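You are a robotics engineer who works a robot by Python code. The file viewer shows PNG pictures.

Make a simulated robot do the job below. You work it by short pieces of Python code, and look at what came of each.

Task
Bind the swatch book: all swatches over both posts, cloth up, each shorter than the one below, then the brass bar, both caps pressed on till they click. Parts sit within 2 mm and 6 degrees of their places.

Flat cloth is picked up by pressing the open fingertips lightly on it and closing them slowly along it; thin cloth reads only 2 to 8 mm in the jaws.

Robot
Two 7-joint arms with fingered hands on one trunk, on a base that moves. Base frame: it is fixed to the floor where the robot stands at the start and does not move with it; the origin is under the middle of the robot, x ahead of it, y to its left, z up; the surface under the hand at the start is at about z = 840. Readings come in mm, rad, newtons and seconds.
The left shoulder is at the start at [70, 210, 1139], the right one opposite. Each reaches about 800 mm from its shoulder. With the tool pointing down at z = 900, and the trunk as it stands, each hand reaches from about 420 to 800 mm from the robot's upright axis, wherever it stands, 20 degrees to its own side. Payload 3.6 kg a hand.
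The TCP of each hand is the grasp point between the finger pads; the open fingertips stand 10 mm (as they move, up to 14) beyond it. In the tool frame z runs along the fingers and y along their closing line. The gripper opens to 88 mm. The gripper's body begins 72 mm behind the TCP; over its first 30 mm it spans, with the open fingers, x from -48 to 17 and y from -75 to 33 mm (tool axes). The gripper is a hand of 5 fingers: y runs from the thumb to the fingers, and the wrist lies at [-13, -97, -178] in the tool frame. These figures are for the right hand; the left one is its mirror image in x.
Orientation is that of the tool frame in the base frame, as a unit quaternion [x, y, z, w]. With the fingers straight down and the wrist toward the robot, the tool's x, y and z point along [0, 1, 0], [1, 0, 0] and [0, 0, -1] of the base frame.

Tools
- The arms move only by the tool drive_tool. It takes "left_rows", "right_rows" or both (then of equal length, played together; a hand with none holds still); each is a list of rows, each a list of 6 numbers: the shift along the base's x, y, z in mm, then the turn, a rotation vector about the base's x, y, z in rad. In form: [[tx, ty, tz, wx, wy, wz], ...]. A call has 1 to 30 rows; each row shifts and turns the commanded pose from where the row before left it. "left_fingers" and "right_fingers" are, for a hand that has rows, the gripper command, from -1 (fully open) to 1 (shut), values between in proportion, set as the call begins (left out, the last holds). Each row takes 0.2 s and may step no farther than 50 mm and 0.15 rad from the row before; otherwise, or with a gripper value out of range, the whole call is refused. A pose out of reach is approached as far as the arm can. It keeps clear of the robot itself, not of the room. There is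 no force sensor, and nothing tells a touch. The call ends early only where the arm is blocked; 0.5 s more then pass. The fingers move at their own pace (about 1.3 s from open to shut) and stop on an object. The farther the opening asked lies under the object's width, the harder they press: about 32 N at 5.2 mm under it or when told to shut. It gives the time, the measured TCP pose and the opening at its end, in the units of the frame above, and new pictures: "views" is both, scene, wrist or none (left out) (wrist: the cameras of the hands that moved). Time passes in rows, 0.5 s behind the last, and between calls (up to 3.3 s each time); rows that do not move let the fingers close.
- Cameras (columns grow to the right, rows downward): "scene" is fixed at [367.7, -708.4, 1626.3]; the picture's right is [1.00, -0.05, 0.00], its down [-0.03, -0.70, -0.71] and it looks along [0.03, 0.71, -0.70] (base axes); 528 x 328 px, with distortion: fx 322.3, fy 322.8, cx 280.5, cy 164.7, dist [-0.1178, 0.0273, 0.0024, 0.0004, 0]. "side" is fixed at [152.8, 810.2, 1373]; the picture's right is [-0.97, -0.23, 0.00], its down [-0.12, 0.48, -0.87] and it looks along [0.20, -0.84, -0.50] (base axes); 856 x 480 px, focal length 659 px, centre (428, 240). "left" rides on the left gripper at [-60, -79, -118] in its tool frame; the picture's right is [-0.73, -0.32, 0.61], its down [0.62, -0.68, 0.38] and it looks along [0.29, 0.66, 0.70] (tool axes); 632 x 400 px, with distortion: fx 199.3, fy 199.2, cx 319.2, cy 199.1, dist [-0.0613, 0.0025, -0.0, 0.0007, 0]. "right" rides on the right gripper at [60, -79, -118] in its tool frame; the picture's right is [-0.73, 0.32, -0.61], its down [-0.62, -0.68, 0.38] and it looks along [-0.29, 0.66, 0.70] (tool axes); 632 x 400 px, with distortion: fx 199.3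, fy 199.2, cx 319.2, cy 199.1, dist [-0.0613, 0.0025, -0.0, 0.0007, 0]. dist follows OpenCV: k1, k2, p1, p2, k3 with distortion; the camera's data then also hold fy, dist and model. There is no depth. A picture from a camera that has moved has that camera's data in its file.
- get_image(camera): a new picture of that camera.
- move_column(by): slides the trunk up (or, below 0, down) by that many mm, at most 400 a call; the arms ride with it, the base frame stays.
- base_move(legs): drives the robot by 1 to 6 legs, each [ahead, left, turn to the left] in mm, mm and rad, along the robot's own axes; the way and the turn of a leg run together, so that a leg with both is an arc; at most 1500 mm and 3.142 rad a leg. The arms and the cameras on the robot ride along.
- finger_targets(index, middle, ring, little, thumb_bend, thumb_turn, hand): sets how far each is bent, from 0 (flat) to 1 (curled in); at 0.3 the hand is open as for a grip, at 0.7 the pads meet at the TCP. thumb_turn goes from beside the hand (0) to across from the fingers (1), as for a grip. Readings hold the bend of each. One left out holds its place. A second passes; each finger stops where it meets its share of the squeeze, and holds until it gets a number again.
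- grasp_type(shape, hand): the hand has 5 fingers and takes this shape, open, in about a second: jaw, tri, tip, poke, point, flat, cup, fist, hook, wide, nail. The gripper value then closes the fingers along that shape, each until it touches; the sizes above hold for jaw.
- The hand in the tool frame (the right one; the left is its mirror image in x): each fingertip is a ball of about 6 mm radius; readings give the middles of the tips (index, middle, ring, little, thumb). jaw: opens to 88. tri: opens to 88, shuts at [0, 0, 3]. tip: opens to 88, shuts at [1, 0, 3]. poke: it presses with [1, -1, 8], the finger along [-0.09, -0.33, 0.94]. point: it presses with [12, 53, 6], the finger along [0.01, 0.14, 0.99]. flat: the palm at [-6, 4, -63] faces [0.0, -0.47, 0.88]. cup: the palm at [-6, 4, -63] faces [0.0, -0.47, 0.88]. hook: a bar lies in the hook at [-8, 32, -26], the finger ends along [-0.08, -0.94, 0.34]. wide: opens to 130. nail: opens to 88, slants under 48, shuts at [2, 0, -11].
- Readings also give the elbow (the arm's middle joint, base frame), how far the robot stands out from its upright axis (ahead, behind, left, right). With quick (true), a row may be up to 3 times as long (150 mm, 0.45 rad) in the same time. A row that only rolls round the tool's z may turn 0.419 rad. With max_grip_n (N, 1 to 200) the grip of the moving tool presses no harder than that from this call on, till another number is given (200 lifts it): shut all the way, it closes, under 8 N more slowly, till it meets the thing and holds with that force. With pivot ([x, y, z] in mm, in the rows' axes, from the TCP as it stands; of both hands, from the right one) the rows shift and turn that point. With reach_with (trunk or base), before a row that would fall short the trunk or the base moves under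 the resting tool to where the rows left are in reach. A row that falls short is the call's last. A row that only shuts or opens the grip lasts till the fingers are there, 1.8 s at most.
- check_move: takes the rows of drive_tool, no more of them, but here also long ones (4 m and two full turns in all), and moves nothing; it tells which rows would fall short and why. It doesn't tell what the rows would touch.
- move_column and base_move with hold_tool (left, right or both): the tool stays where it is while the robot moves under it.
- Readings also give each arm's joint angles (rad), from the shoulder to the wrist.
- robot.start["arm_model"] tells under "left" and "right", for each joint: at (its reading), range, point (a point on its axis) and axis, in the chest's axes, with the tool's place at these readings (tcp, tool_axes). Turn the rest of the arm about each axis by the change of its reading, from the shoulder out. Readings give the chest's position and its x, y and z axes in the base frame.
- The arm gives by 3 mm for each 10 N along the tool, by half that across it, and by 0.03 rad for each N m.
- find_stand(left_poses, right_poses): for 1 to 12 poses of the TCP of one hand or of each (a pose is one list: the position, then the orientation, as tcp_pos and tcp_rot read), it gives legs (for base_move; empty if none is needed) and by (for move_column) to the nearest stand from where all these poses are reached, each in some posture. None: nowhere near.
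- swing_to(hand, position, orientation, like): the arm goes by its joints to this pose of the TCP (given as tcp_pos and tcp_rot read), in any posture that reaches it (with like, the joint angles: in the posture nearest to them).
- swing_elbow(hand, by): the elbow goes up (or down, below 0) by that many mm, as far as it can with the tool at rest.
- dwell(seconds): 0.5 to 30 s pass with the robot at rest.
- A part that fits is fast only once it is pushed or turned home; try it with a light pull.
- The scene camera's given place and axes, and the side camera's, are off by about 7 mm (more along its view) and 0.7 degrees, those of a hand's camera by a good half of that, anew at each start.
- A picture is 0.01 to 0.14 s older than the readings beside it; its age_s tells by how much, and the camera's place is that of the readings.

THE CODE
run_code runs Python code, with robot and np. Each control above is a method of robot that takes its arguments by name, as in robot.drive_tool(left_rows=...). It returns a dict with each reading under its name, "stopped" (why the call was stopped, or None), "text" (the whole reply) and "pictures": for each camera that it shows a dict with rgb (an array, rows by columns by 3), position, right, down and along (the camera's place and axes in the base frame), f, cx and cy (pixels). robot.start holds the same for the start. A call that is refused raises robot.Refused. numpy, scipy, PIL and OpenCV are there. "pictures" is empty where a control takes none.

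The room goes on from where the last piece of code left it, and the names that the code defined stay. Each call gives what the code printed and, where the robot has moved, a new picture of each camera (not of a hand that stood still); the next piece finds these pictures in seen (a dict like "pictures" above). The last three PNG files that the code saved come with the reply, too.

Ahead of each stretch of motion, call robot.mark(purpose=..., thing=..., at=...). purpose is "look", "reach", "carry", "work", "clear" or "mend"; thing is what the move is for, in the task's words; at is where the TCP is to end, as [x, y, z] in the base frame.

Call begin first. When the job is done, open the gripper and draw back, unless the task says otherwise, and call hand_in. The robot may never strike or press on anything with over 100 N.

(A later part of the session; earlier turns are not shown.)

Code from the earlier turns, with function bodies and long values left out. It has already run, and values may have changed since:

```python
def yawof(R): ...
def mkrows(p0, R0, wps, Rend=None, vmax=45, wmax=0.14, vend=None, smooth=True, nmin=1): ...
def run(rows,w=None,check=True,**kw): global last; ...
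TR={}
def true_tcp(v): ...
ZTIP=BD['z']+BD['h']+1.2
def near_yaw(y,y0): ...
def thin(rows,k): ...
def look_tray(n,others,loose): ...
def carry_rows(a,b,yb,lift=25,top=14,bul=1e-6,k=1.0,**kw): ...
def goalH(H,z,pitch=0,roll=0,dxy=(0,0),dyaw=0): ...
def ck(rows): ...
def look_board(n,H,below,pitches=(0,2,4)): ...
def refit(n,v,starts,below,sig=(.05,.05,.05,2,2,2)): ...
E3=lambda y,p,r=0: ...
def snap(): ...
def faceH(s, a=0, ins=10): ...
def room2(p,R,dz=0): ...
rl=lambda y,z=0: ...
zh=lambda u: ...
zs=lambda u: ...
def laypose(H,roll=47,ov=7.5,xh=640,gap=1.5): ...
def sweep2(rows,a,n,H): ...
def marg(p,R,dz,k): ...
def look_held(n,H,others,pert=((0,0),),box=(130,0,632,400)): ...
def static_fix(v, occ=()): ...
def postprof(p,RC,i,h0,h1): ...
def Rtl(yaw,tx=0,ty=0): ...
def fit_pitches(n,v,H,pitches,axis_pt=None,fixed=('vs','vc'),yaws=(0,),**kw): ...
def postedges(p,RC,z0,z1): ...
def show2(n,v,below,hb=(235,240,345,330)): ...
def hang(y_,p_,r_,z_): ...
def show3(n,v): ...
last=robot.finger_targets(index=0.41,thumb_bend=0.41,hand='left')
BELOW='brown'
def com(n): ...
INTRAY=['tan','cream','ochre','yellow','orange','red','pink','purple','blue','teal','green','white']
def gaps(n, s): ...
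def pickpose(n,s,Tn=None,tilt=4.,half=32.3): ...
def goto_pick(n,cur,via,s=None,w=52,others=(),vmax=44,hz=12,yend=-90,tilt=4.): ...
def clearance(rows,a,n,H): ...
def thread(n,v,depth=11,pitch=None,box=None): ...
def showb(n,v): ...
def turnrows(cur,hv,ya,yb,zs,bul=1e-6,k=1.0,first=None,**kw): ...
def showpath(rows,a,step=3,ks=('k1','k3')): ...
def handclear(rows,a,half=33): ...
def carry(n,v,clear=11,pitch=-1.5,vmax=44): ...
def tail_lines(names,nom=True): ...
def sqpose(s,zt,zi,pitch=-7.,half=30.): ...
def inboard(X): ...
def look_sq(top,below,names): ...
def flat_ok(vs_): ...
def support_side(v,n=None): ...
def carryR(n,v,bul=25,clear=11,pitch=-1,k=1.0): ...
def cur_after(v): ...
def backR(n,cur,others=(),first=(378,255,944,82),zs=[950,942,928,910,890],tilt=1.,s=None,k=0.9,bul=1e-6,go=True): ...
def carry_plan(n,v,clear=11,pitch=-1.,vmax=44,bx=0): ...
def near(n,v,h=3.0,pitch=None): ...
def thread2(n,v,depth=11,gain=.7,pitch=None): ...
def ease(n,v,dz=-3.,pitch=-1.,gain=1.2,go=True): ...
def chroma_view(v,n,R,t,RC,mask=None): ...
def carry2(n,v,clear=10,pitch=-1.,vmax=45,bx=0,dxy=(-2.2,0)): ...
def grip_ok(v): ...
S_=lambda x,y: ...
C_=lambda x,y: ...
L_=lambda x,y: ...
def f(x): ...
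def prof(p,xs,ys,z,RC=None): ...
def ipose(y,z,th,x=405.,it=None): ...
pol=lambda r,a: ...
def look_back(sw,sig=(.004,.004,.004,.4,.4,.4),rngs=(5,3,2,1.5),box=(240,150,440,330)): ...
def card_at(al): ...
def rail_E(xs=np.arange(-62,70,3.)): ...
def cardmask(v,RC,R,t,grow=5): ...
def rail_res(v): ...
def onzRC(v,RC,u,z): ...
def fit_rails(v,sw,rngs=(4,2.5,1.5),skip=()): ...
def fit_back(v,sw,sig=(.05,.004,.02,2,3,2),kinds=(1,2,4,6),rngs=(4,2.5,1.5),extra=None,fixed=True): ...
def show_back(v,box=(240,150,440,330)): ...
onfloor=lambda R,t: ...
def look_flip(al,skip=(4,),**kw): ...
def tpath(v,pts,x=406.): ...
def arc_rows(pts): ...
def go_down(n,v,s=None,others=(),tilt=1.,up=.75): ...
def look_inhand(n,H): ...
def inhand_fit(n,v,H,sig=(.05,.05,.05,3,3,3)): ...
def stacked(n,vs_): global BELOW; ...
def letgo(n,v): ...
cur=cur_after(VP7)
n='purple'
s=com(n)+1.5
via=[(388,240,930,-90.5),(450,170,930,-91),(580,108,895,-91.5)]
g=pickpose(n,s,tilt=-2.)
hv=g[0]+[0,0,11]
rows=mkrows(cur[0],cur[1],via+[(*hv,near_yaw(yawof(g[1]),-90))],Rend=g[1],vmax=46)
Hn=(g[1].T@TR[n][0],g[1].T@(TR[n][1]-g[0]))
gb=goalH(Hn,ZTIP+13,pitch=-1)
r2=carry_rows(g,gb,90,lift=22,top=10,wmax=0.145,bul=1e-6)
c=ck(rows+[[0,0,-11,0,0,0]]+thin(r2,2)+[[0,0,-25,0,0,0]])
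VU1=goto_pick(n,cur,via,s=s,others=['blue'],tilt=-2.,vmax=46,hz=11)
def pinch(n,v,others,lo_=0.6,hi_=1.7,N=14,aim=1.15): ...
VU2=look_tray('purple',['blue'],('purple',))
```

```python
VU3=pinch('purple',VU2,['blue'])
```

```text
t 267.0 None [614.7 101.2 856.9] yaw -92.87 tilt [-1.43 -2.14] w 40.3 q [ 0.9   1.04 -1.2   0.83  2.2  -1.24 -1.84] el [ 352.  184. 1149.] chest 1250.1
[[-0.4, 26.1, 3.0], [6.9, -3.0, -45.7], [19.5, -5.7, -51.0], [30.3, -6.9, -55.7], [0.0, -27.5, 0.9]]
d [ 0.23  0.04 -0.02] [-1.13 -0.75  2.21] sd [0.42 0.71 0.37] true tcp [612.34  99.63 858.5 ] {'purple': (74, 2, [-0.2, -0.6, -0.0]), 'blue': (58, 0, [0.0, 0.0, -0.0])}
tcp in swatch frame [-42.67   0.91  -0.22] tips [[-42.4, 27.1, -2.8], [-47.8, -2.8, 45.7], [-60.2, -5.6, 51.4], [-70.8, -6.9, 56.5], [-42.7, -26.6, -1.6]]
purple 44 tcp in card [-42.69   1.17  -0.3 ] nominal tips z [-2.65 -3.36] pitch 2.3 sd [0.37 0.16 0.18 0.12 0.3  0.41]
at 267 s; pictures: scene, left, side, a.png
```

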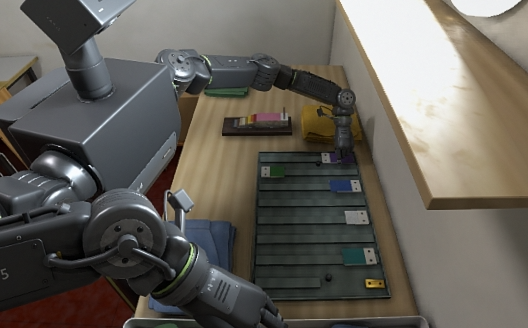

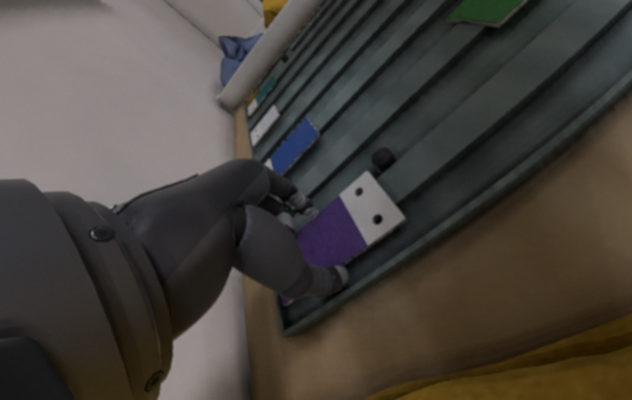

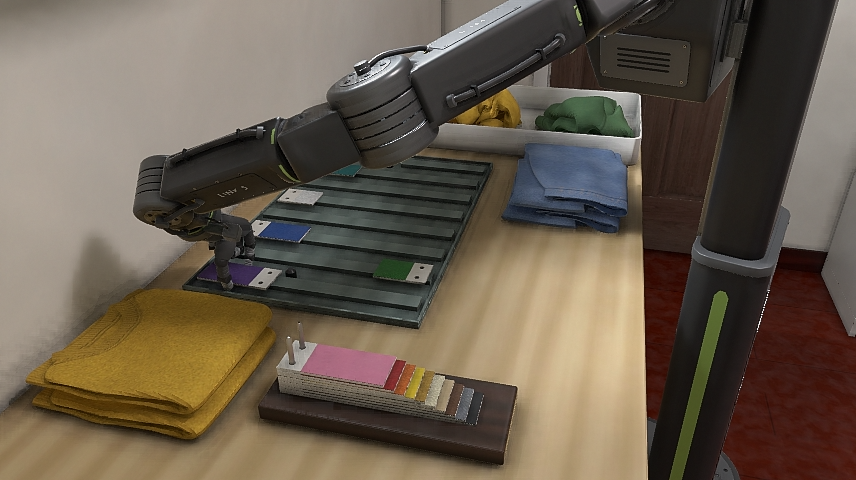

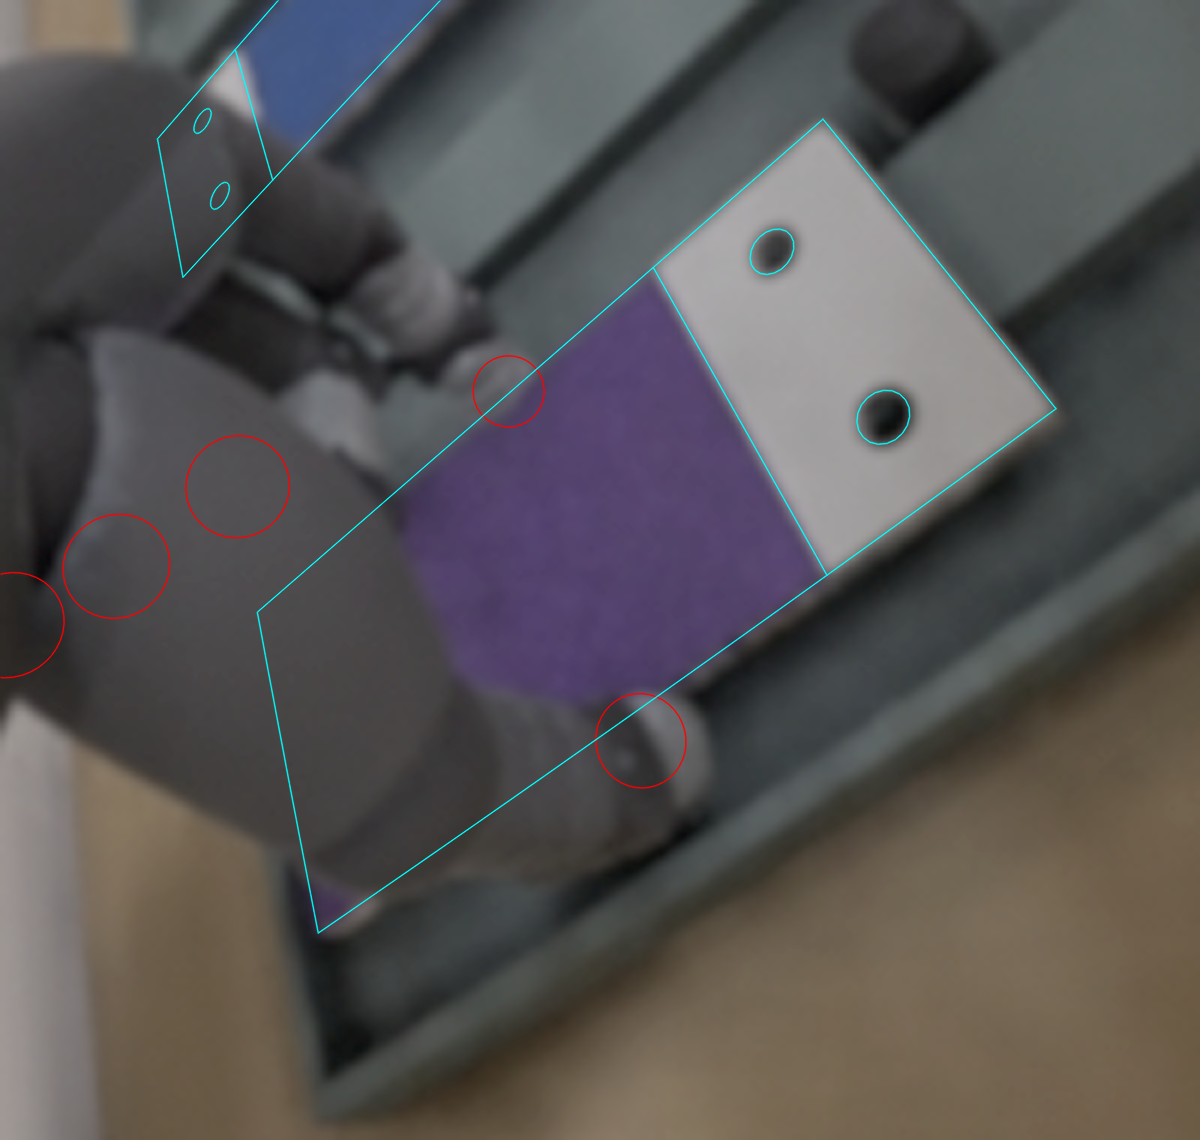

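```python
robot.mark(purpose='mend',thing='purple swatch (grip too low)',at=[612.5,100.,860.])
run([[0,0,0,0,0,0],[0,0,1.35,0,0,0],[0]*6],w=49)
VU2=look_tray('purple',['blue'],('purple',)); _=inhand_fit('purple',VU2,VU2['H'],sig=(.004,.004,.03,3,3,3))
```

```text
t 268.6 None [614.6 101.7 858.3] yaw -92.87 tilt [-1.43 -2.14] w 50.4 q [ 0.9   1.04 -1.2   0.83  2.19 -1.24 -1.84] el [ 352.  184. 1149.] chest 1250.1
d [ 0.23  0.07 -0.01] [-1.9  -1.34  1.11] sd [0.41 0.72 0.38] true tcp [612.63  99.72 860.02] {'purple': (75, 2, [-0.3, -0.3, 0.2]), 'blue': (58, 0, [0.0, 0.0, -0.0])}
tcp in swatch frame [-43.03   1.25   1.3 ] tips [[-43.5, 32.2, -2.1], [-48.2, -1.8, 48.3], [-61.0, -5.2, 54.0], [-70.6, -5.3, 59.8], [-42.8, -31.5, -1.3]]
purple 44 tcp in card [-42.85   1.04   1.84] nominal tips z [-0.79 -0.94] pitch 2.3 sd [0.21 0.21 0.16 0.12 0.26 0.44]
at 269 s; pictures: scene, left, side, a.png
```

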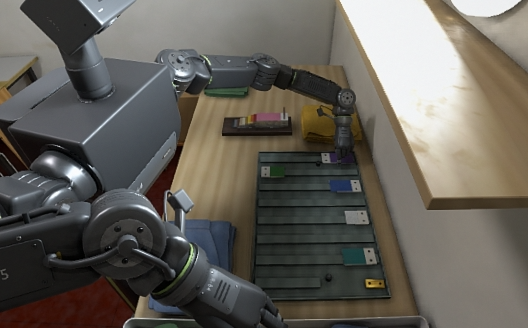

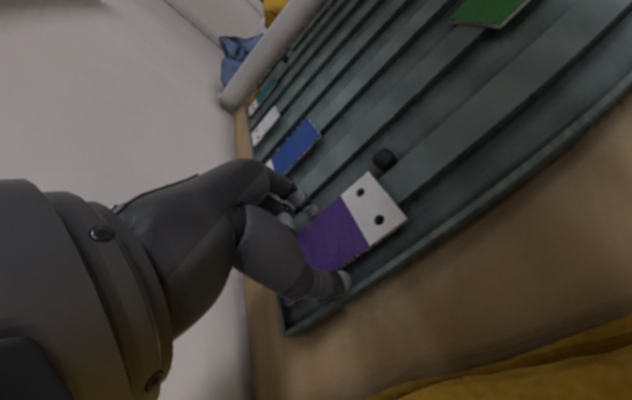

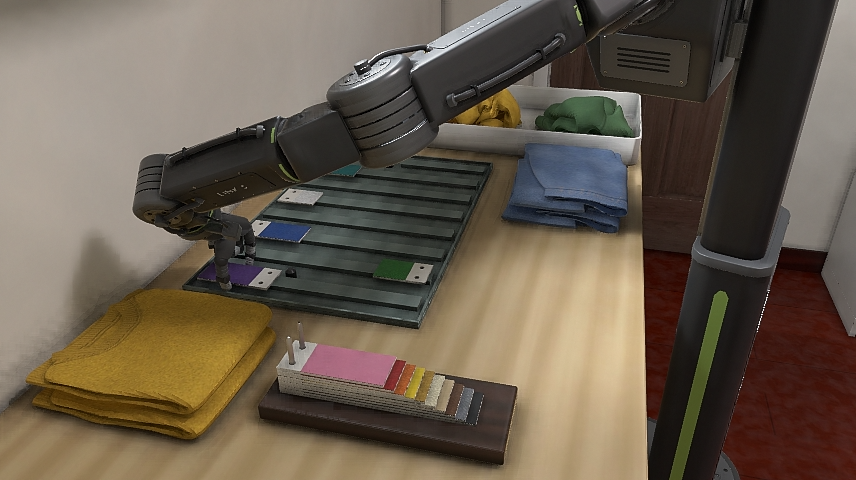

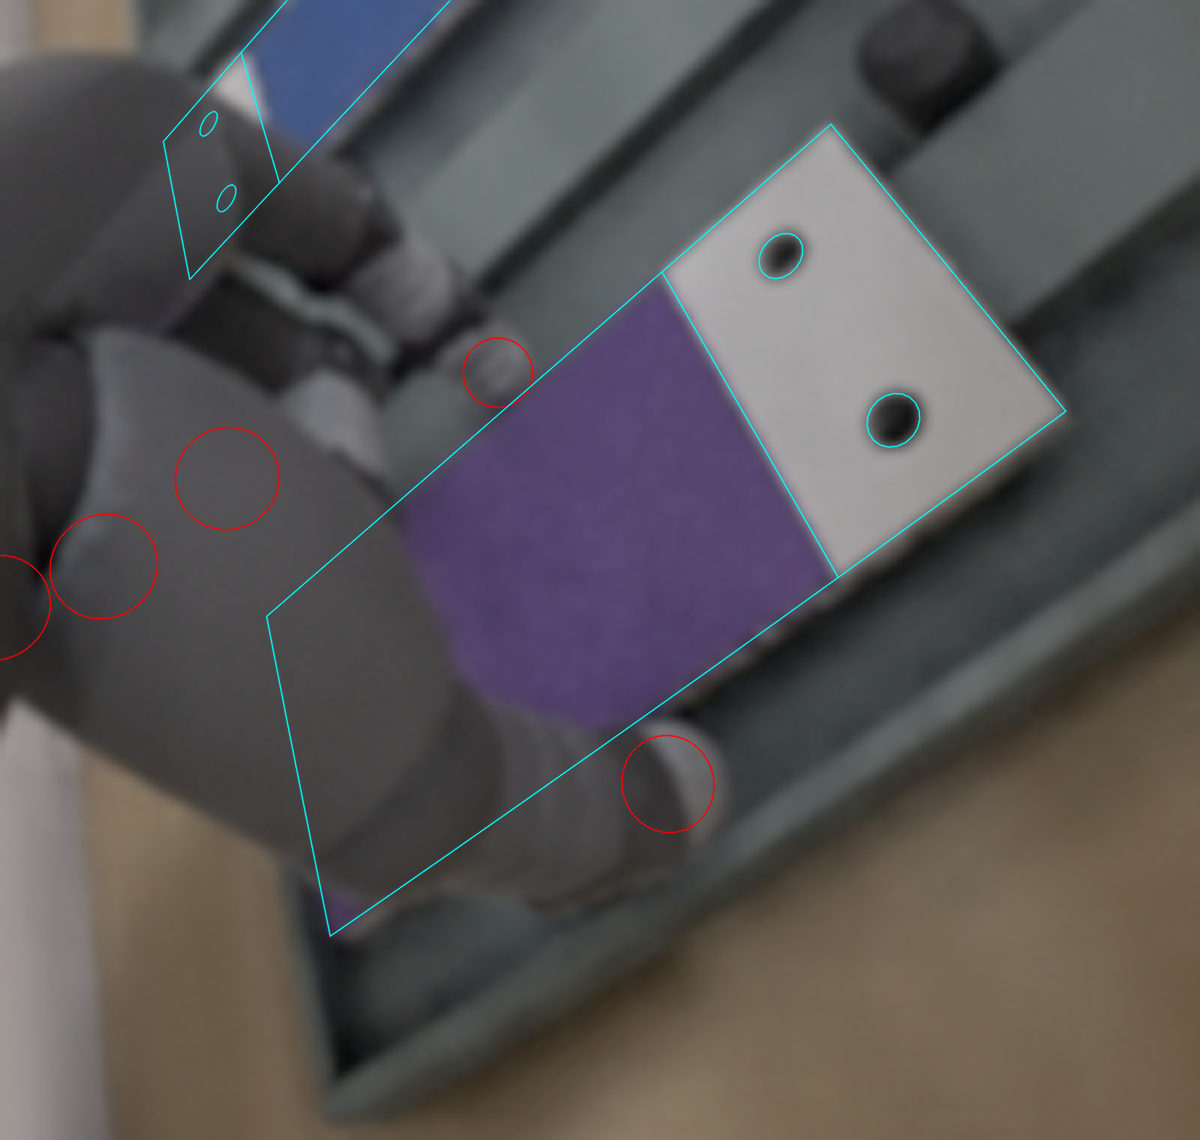

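```python
VU3=pinch('purple',VU2,['blue'])
```

```text
t 269.8 None [614.5 102.1 858.2] yaw -92.87 tilt [-1.43 -2.14] w 40.9 q [ 0.9   1.04 -1.2   0.83  2.19 -1.24 -1.84] el [ 352.  184. 1149.] chest 1250.1
[[-0.4, 25.6, 3.0], [7.0, -2.7, -44.2], [20.2, -6.0, -51.0], [30.3, -7.1, -55.0], [-0.1, -29.3, 2.8]]
d [0.3  0.03 0.02] [-1.84 -2.1   0.72] sd [0.41 0.73 0.38] true tcp [612.68  99.36 859.52] {'purple': (75, 2, [0.4, 0.5, 0.0]), 'blue': (58, 0, [0.0, 0.0, -0.0])}
tcp in swatch frame [-42.68   2.12   0.79] tips [[-42.3, 27.8, -1.8], [-48.0, -1.2, 45.2], [-60.9, -4.6, 52.4], [-70.9, -5.7, 56.8], [-42.8, -27.1, -2.5]]
purple 43 tcp in card [-42.74   2.36   0.66] nominal tips z [-1.91 -2.19] pitch 2.3 sd [0.45 0.16 0.21 0.13 0.33 0.43]
at 270 s; pictures: scene, left, side, a.png
```

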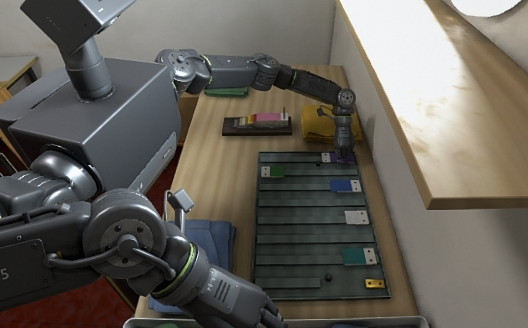

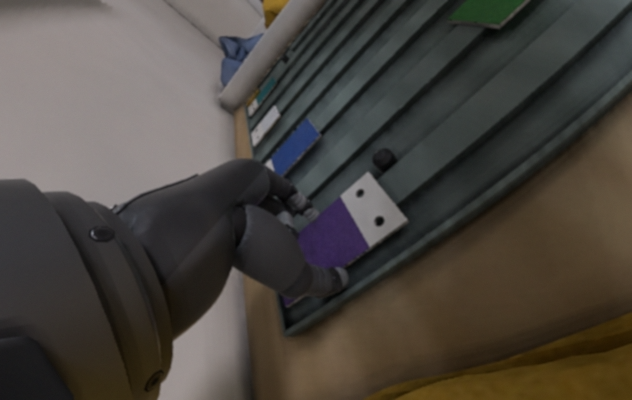

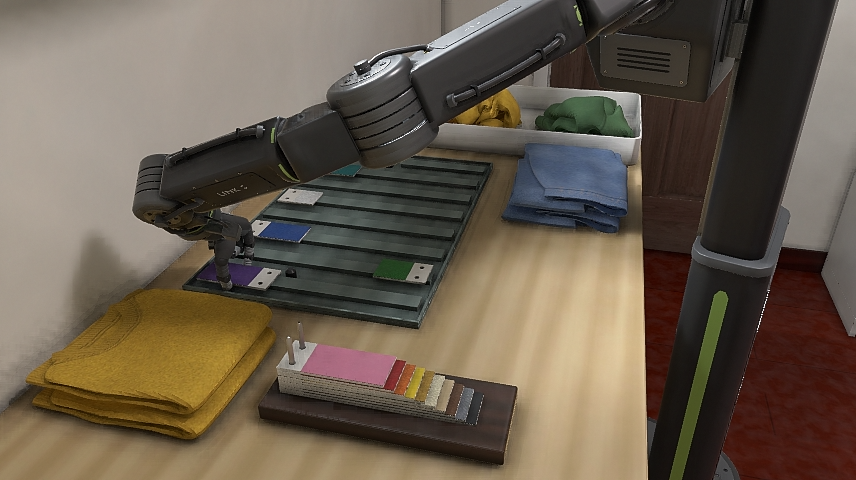

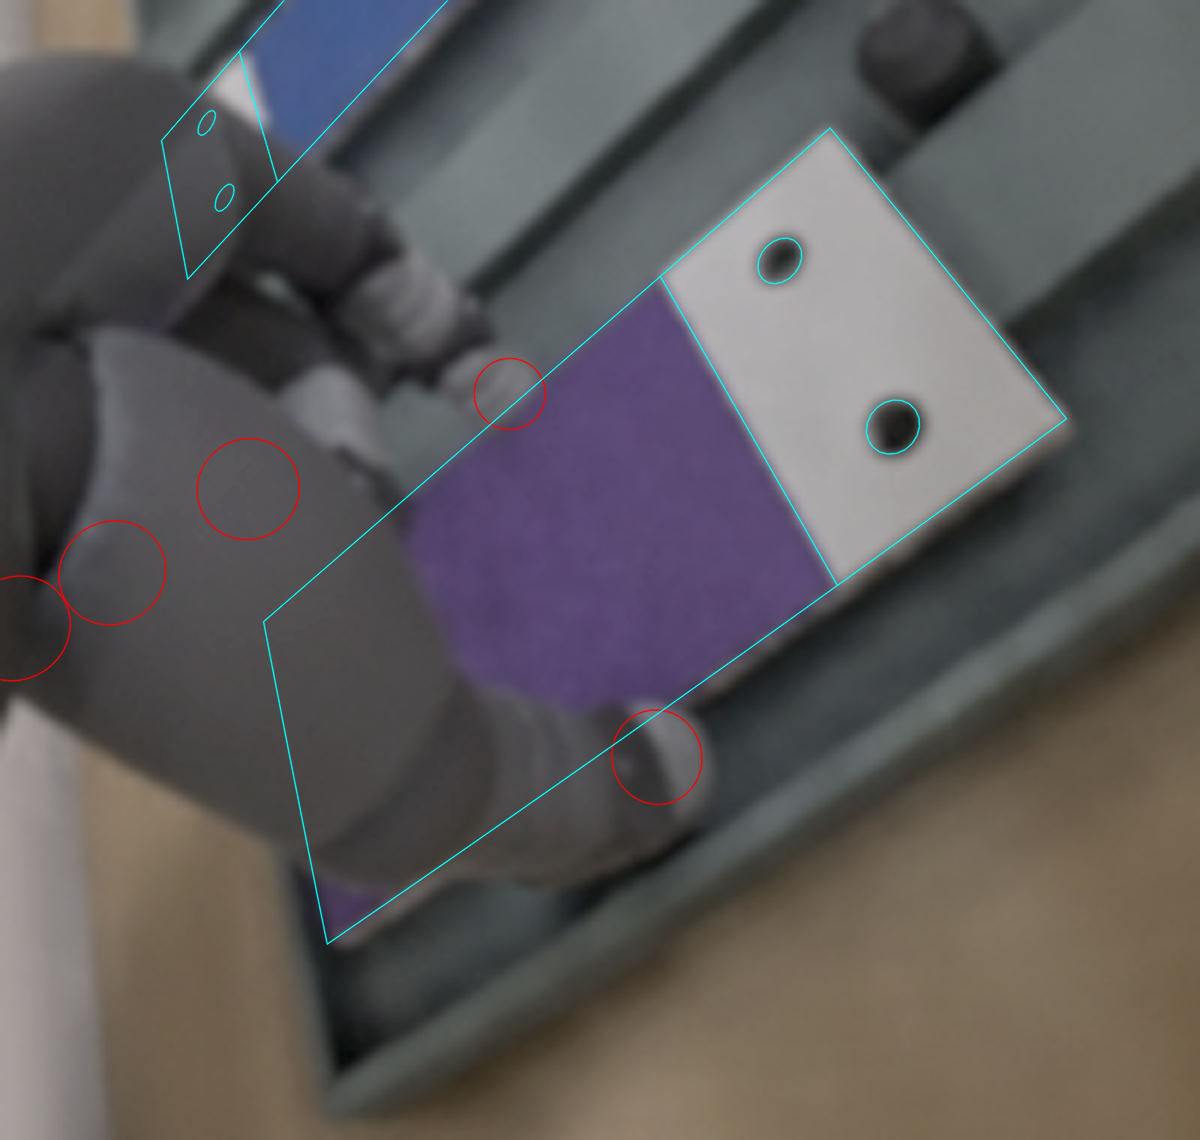

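```python
def carryR(n,v,bul=25,clear=10,pitch=-1,k=1.0,dxy=(-1,0),top=10):
    H=v['H']; cur=true_tcp(v); g=goalH(H,ZTIP+3+clear,pitch=pitch,dxy=dxy)
    rows=carry_rows(cur,g,90,lift=22,top=top,wmax=0.145,bul=bul,k=k)
    cl=clearance(rows,cur,n,H); hc=handclear(rows,cur,27); c=ck(rows+[[0,0,-30,0,0,0]]); print(len(rows),cl,hc,c); assert cl[0]>7 and hc[0]>3 and c=='OK'
    if n in INTRAY: INTRAY.remove(n)
    robot.mark(purpose='carry',thing=n+' swatch',at=[float(x) for x in g[0]])
    run(rows); print(last['left_fingertips'])
    v=look_board(n,H,BELOW,pitches=(-6,-3,0,3)); showb(n,v); return v
VU4=carryR('purple',VU3,bul=1e-6)
```

```text
25 (10.0, array([390., 298., 949.])) (13.4, array([426., 293., 959.])) OK
t 275.4 None [391.6 299.5 950.8] yaw 88.51 tilt [1.08 3.43] w 41.2 q [ 0.72  1.93 -1.4   2.11  0.93 -1.34  2.33] el [ 180.  294. 1316.] chest 1249.8
[[-0.4, 25.6, 3.0], [6.0, -0.9, -48.5], [20.8, -4.0, -55.2], [31.2, -5.0, -59.3], [-0.1, -29.3, 2.8]]
purple score 151 (start 3) t [437.4  295.8  947.91] yaw -1.22 head up -1.64 roll -0.39 d [0.06 0.06 0.08] [ 2.03 -0.73  0.72]
   tcp in swatch frame [-43.45   2.3    0.91] pitch in hand 1.94 tips [[-43.0, 28.0, -1.5], [-47.8, 0.3, 49.6], [-62.4, -2.8, 56.7], [-72.7, -3.8, 61.1], [-43.7, -26.9, -2.6]]
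   off aim [3.81 0.89] height of underside over tips 10.0 yaw err 0.01
at 275 s; pictures: scene, left, side, a.png
```

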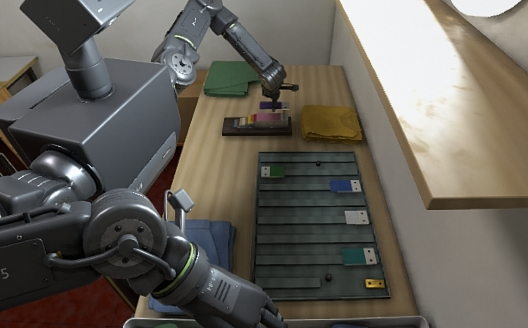

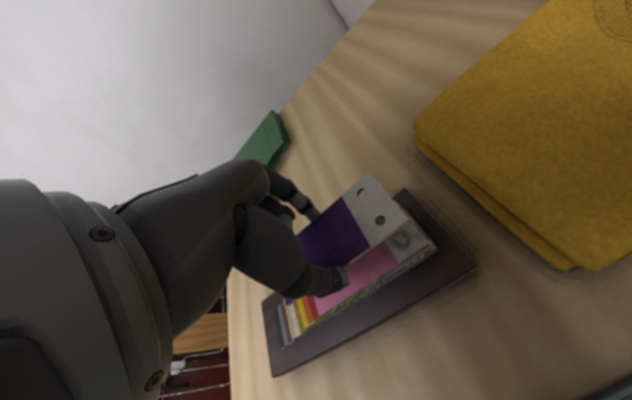

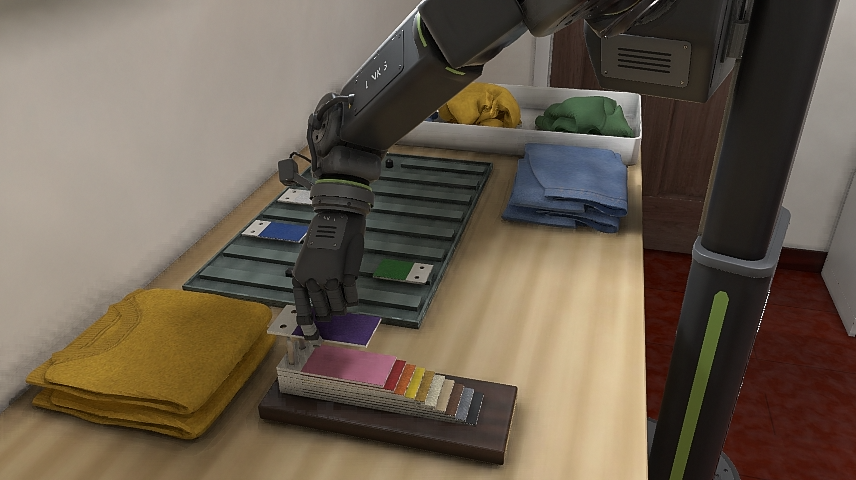

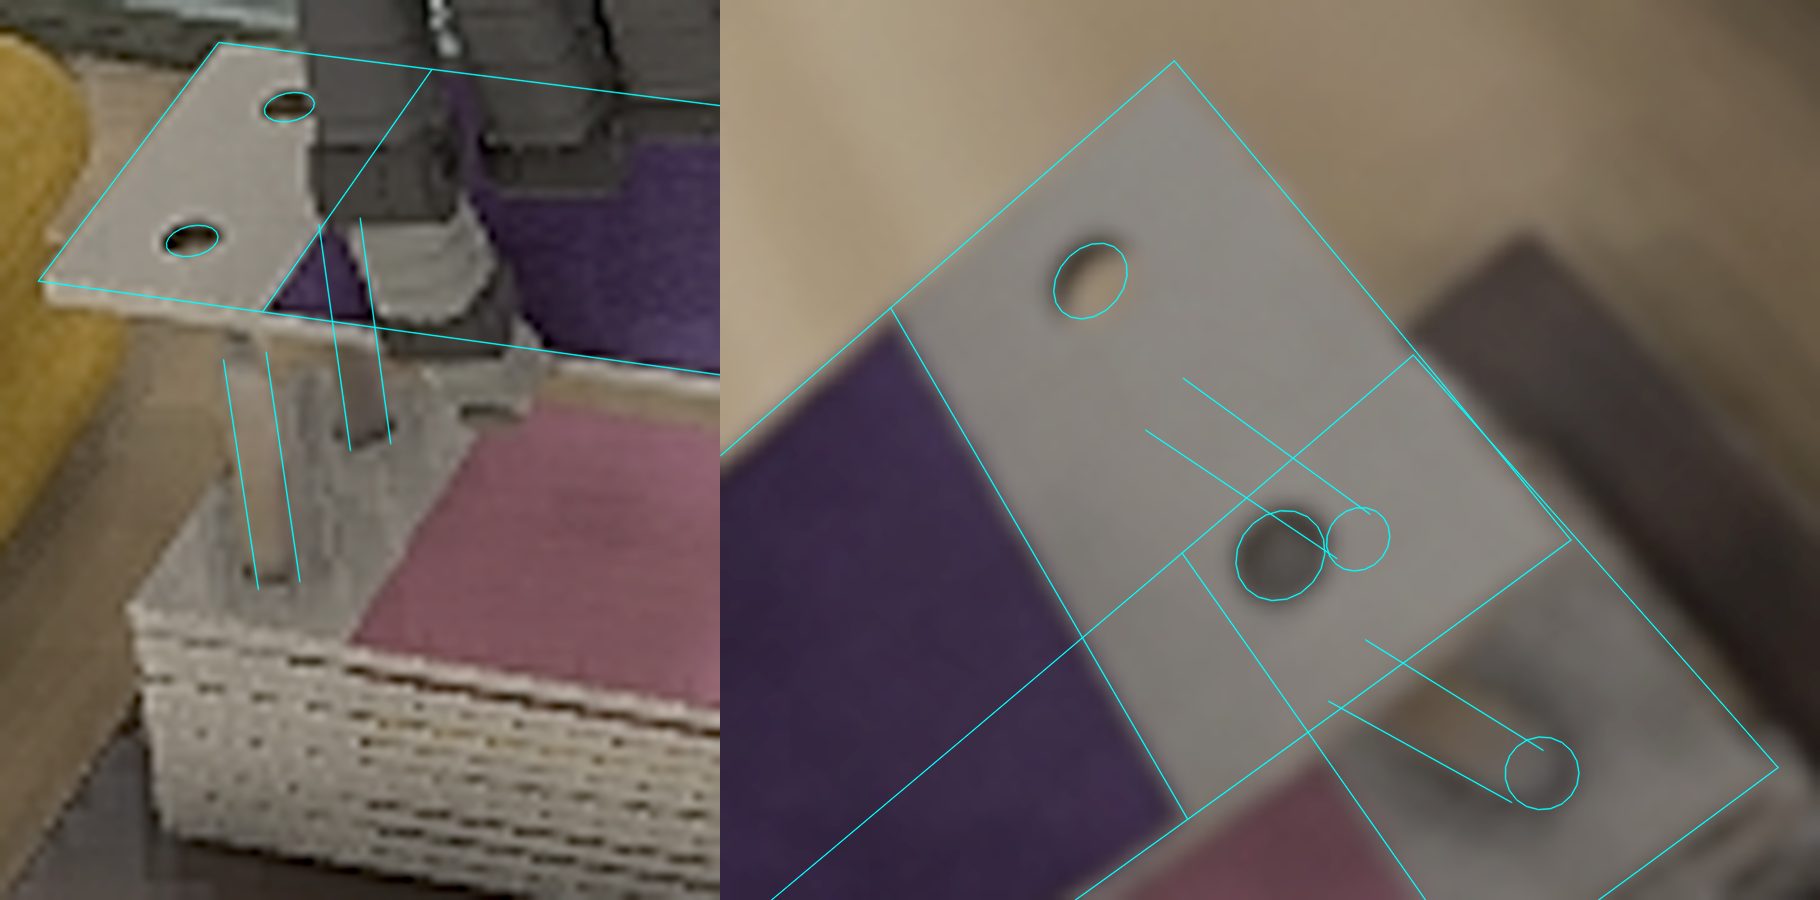

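```python
VU5=near('purple',VU4,h=2.5)
```

```text
move [-3.81 -0.88 -7.48] [ 0.   -0.   -0.01]
t 276.4 None [388.7 297.8 942.1] yaw 88.39 tilt [1.08 3.42] w 41.2 q [ 0.64  1.93 -1.36  2.11  0.93 -1.31  2.37] el [ 186.  289. 1316.] chest 1247.7
purple score 163 (start 3) t [433.89 294.93 940.62] yaw -1.46 head up -1.36 roll -0.04 d [0.08 0.11 0.04] [1.95 0.49 1.31]
   tcp in swatch frame [-43.44   2.17   1.14] pitch in hand 2.19 tips [[-43.1, 27.8, -1.5], [-47.6, 0.5, 49.8], [-62.1, -2.6, 57.0], [-72.4, -3.7, 61.5], [-43.6, -27.1, -2.1]]
   off aim [0.3  0.03] height of underside over tips 2.7 yaw err -0.23
at 276 s; pictures: scene, left, side, a.png
```

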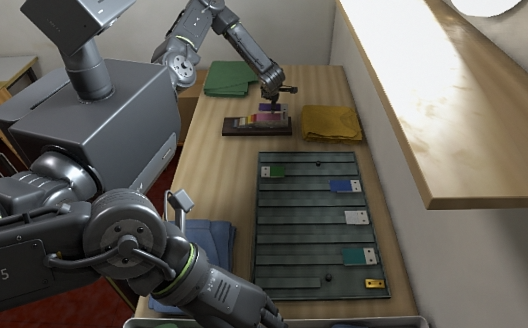

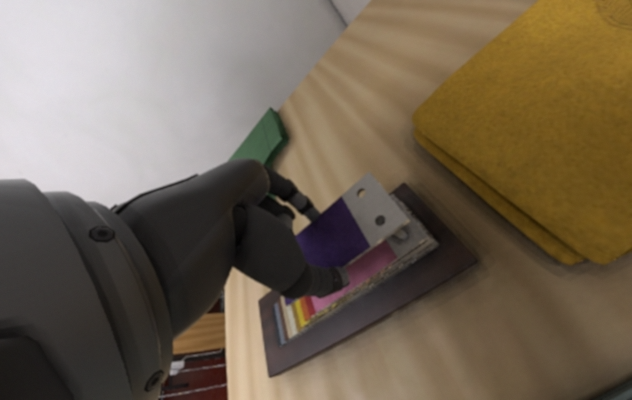

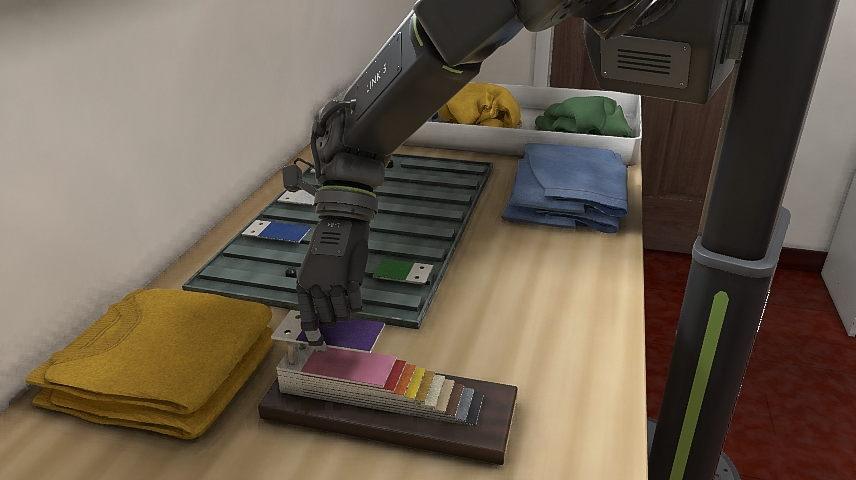

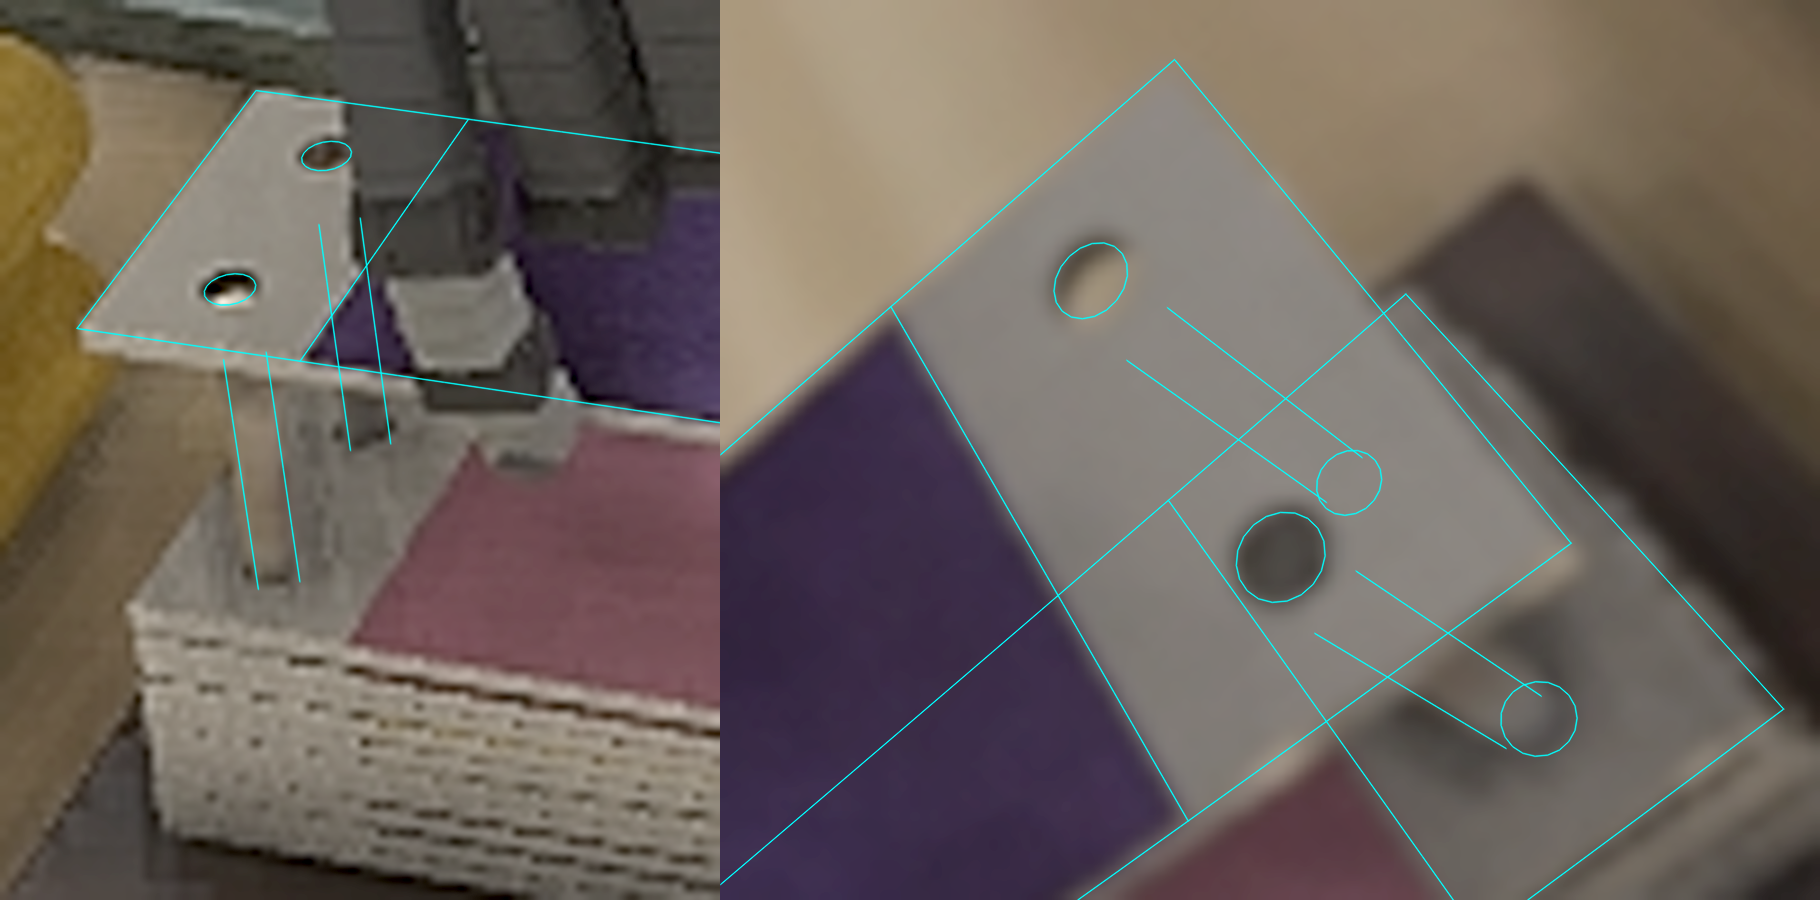

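```python
run([[0,0,-2,0,0,0],[0,0,-4,0,0,0],[0,0,-4.5,0,0,0],[0,0,-4,0,0,0]])
VU6=look_board('purple',VU5['H'],BELOW,pitches=(0,3,6,9)); showb('purple',VU6)
```

```text
t 277.5 None [388.1 299.  928. ] yaw 88.39 tilt [0.97 3.54] w 41.2 q [ 0.56  1.9  -1.33  2.09  0.9  -1.27  2.41] el [ 196.  286. 1315.] chest 1251.1
purple score 134 (start 3) t [432.77 295.71 925.96] yaw -1.32 head up -1.09 roll -0.51 d [ 0.05  0.02 -0.03] [ 1.94 -0.96  0.96]
   tcp in swatch frame [-43.34   2.16   1.58] pitch in hand 2.48 tips [[-42.9, 27.8, -0.8], [-47.2, 0.1, 50.3], [-61.8, -3.1, 57.5], [-72.0, -4.1, 62.0], [-42.5, -26.4, -2.8]]
   off aim [-0.81  0.8 ] height of underside over tips -12.0 yaw err -0.08
at 278 s; pictures: scene, left, side, a.png
```

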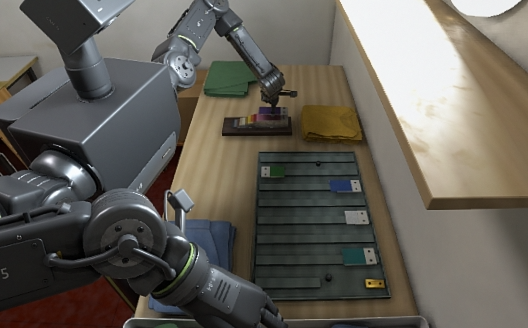

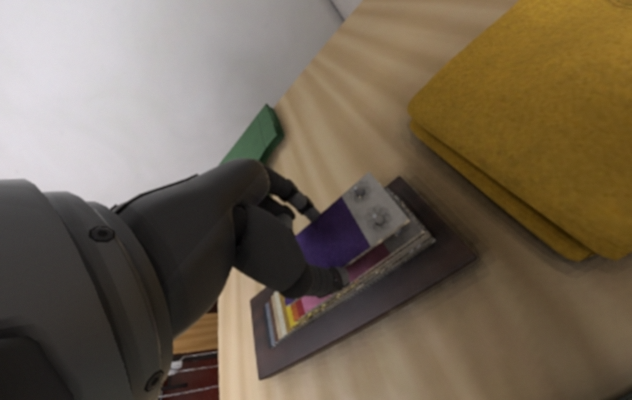

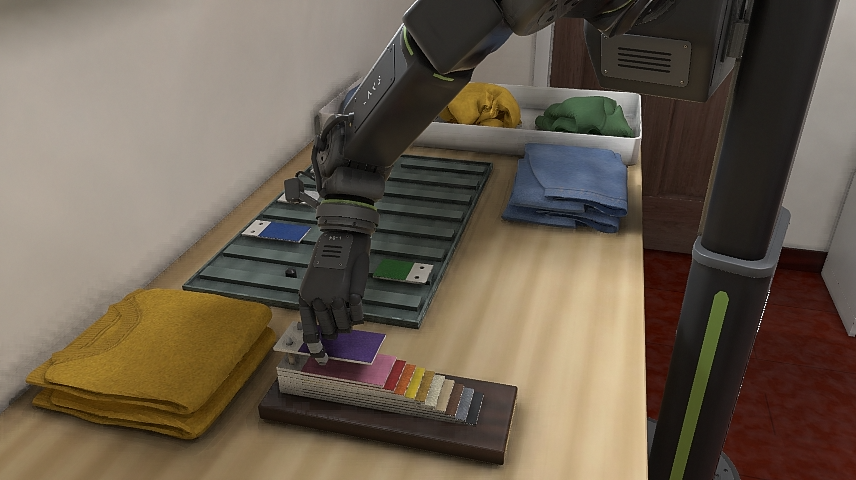

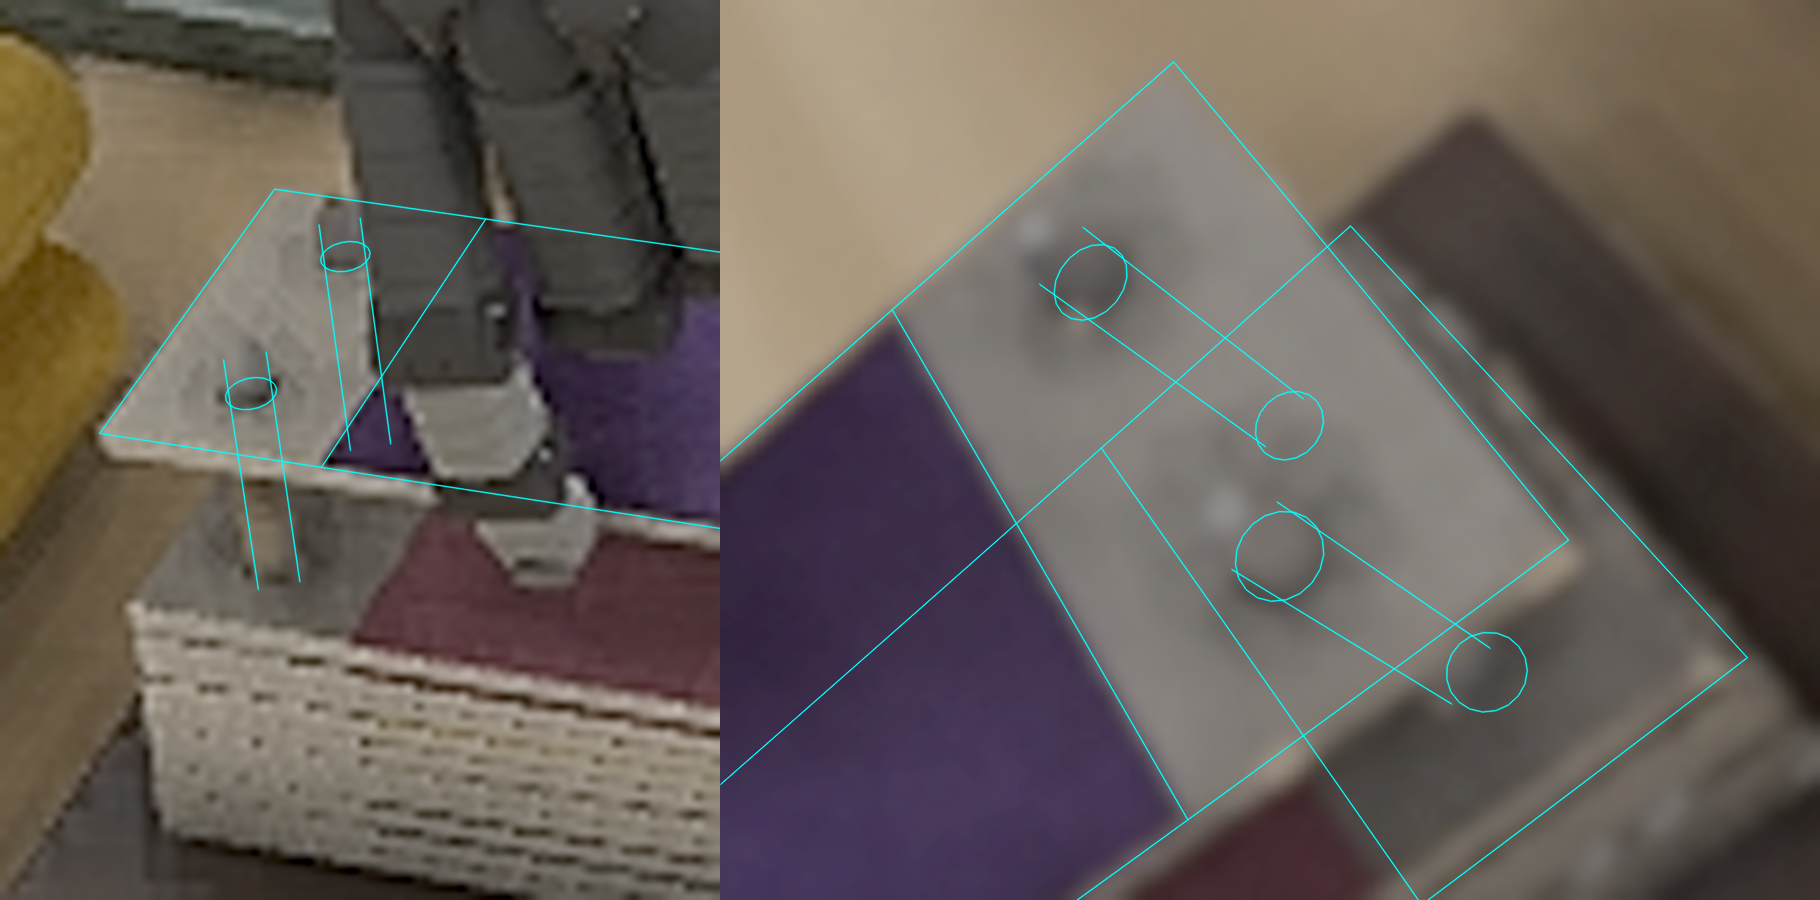

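```python
vs_=letgo('purple',VU6)
```

```text
t 279.1 None [388.2 298.8 928.2] yaw 88.39 tilt [0.97 3.54] w 53.7 q [ 0.56  1.9  -1.33  2.09  0.9  -1.27  2.41] el [ 196.  286. 1315.] chest 1251.1
purple t [434.72 293.95 899.42] yaw -0.49 head up -0.04 roll 0.05 sd [0.16 0.16 0.39 0.22 0.39 0.26] n [(102, 0)] med 0.2
at 279 s; pictures: scene, left, side, a.png
```

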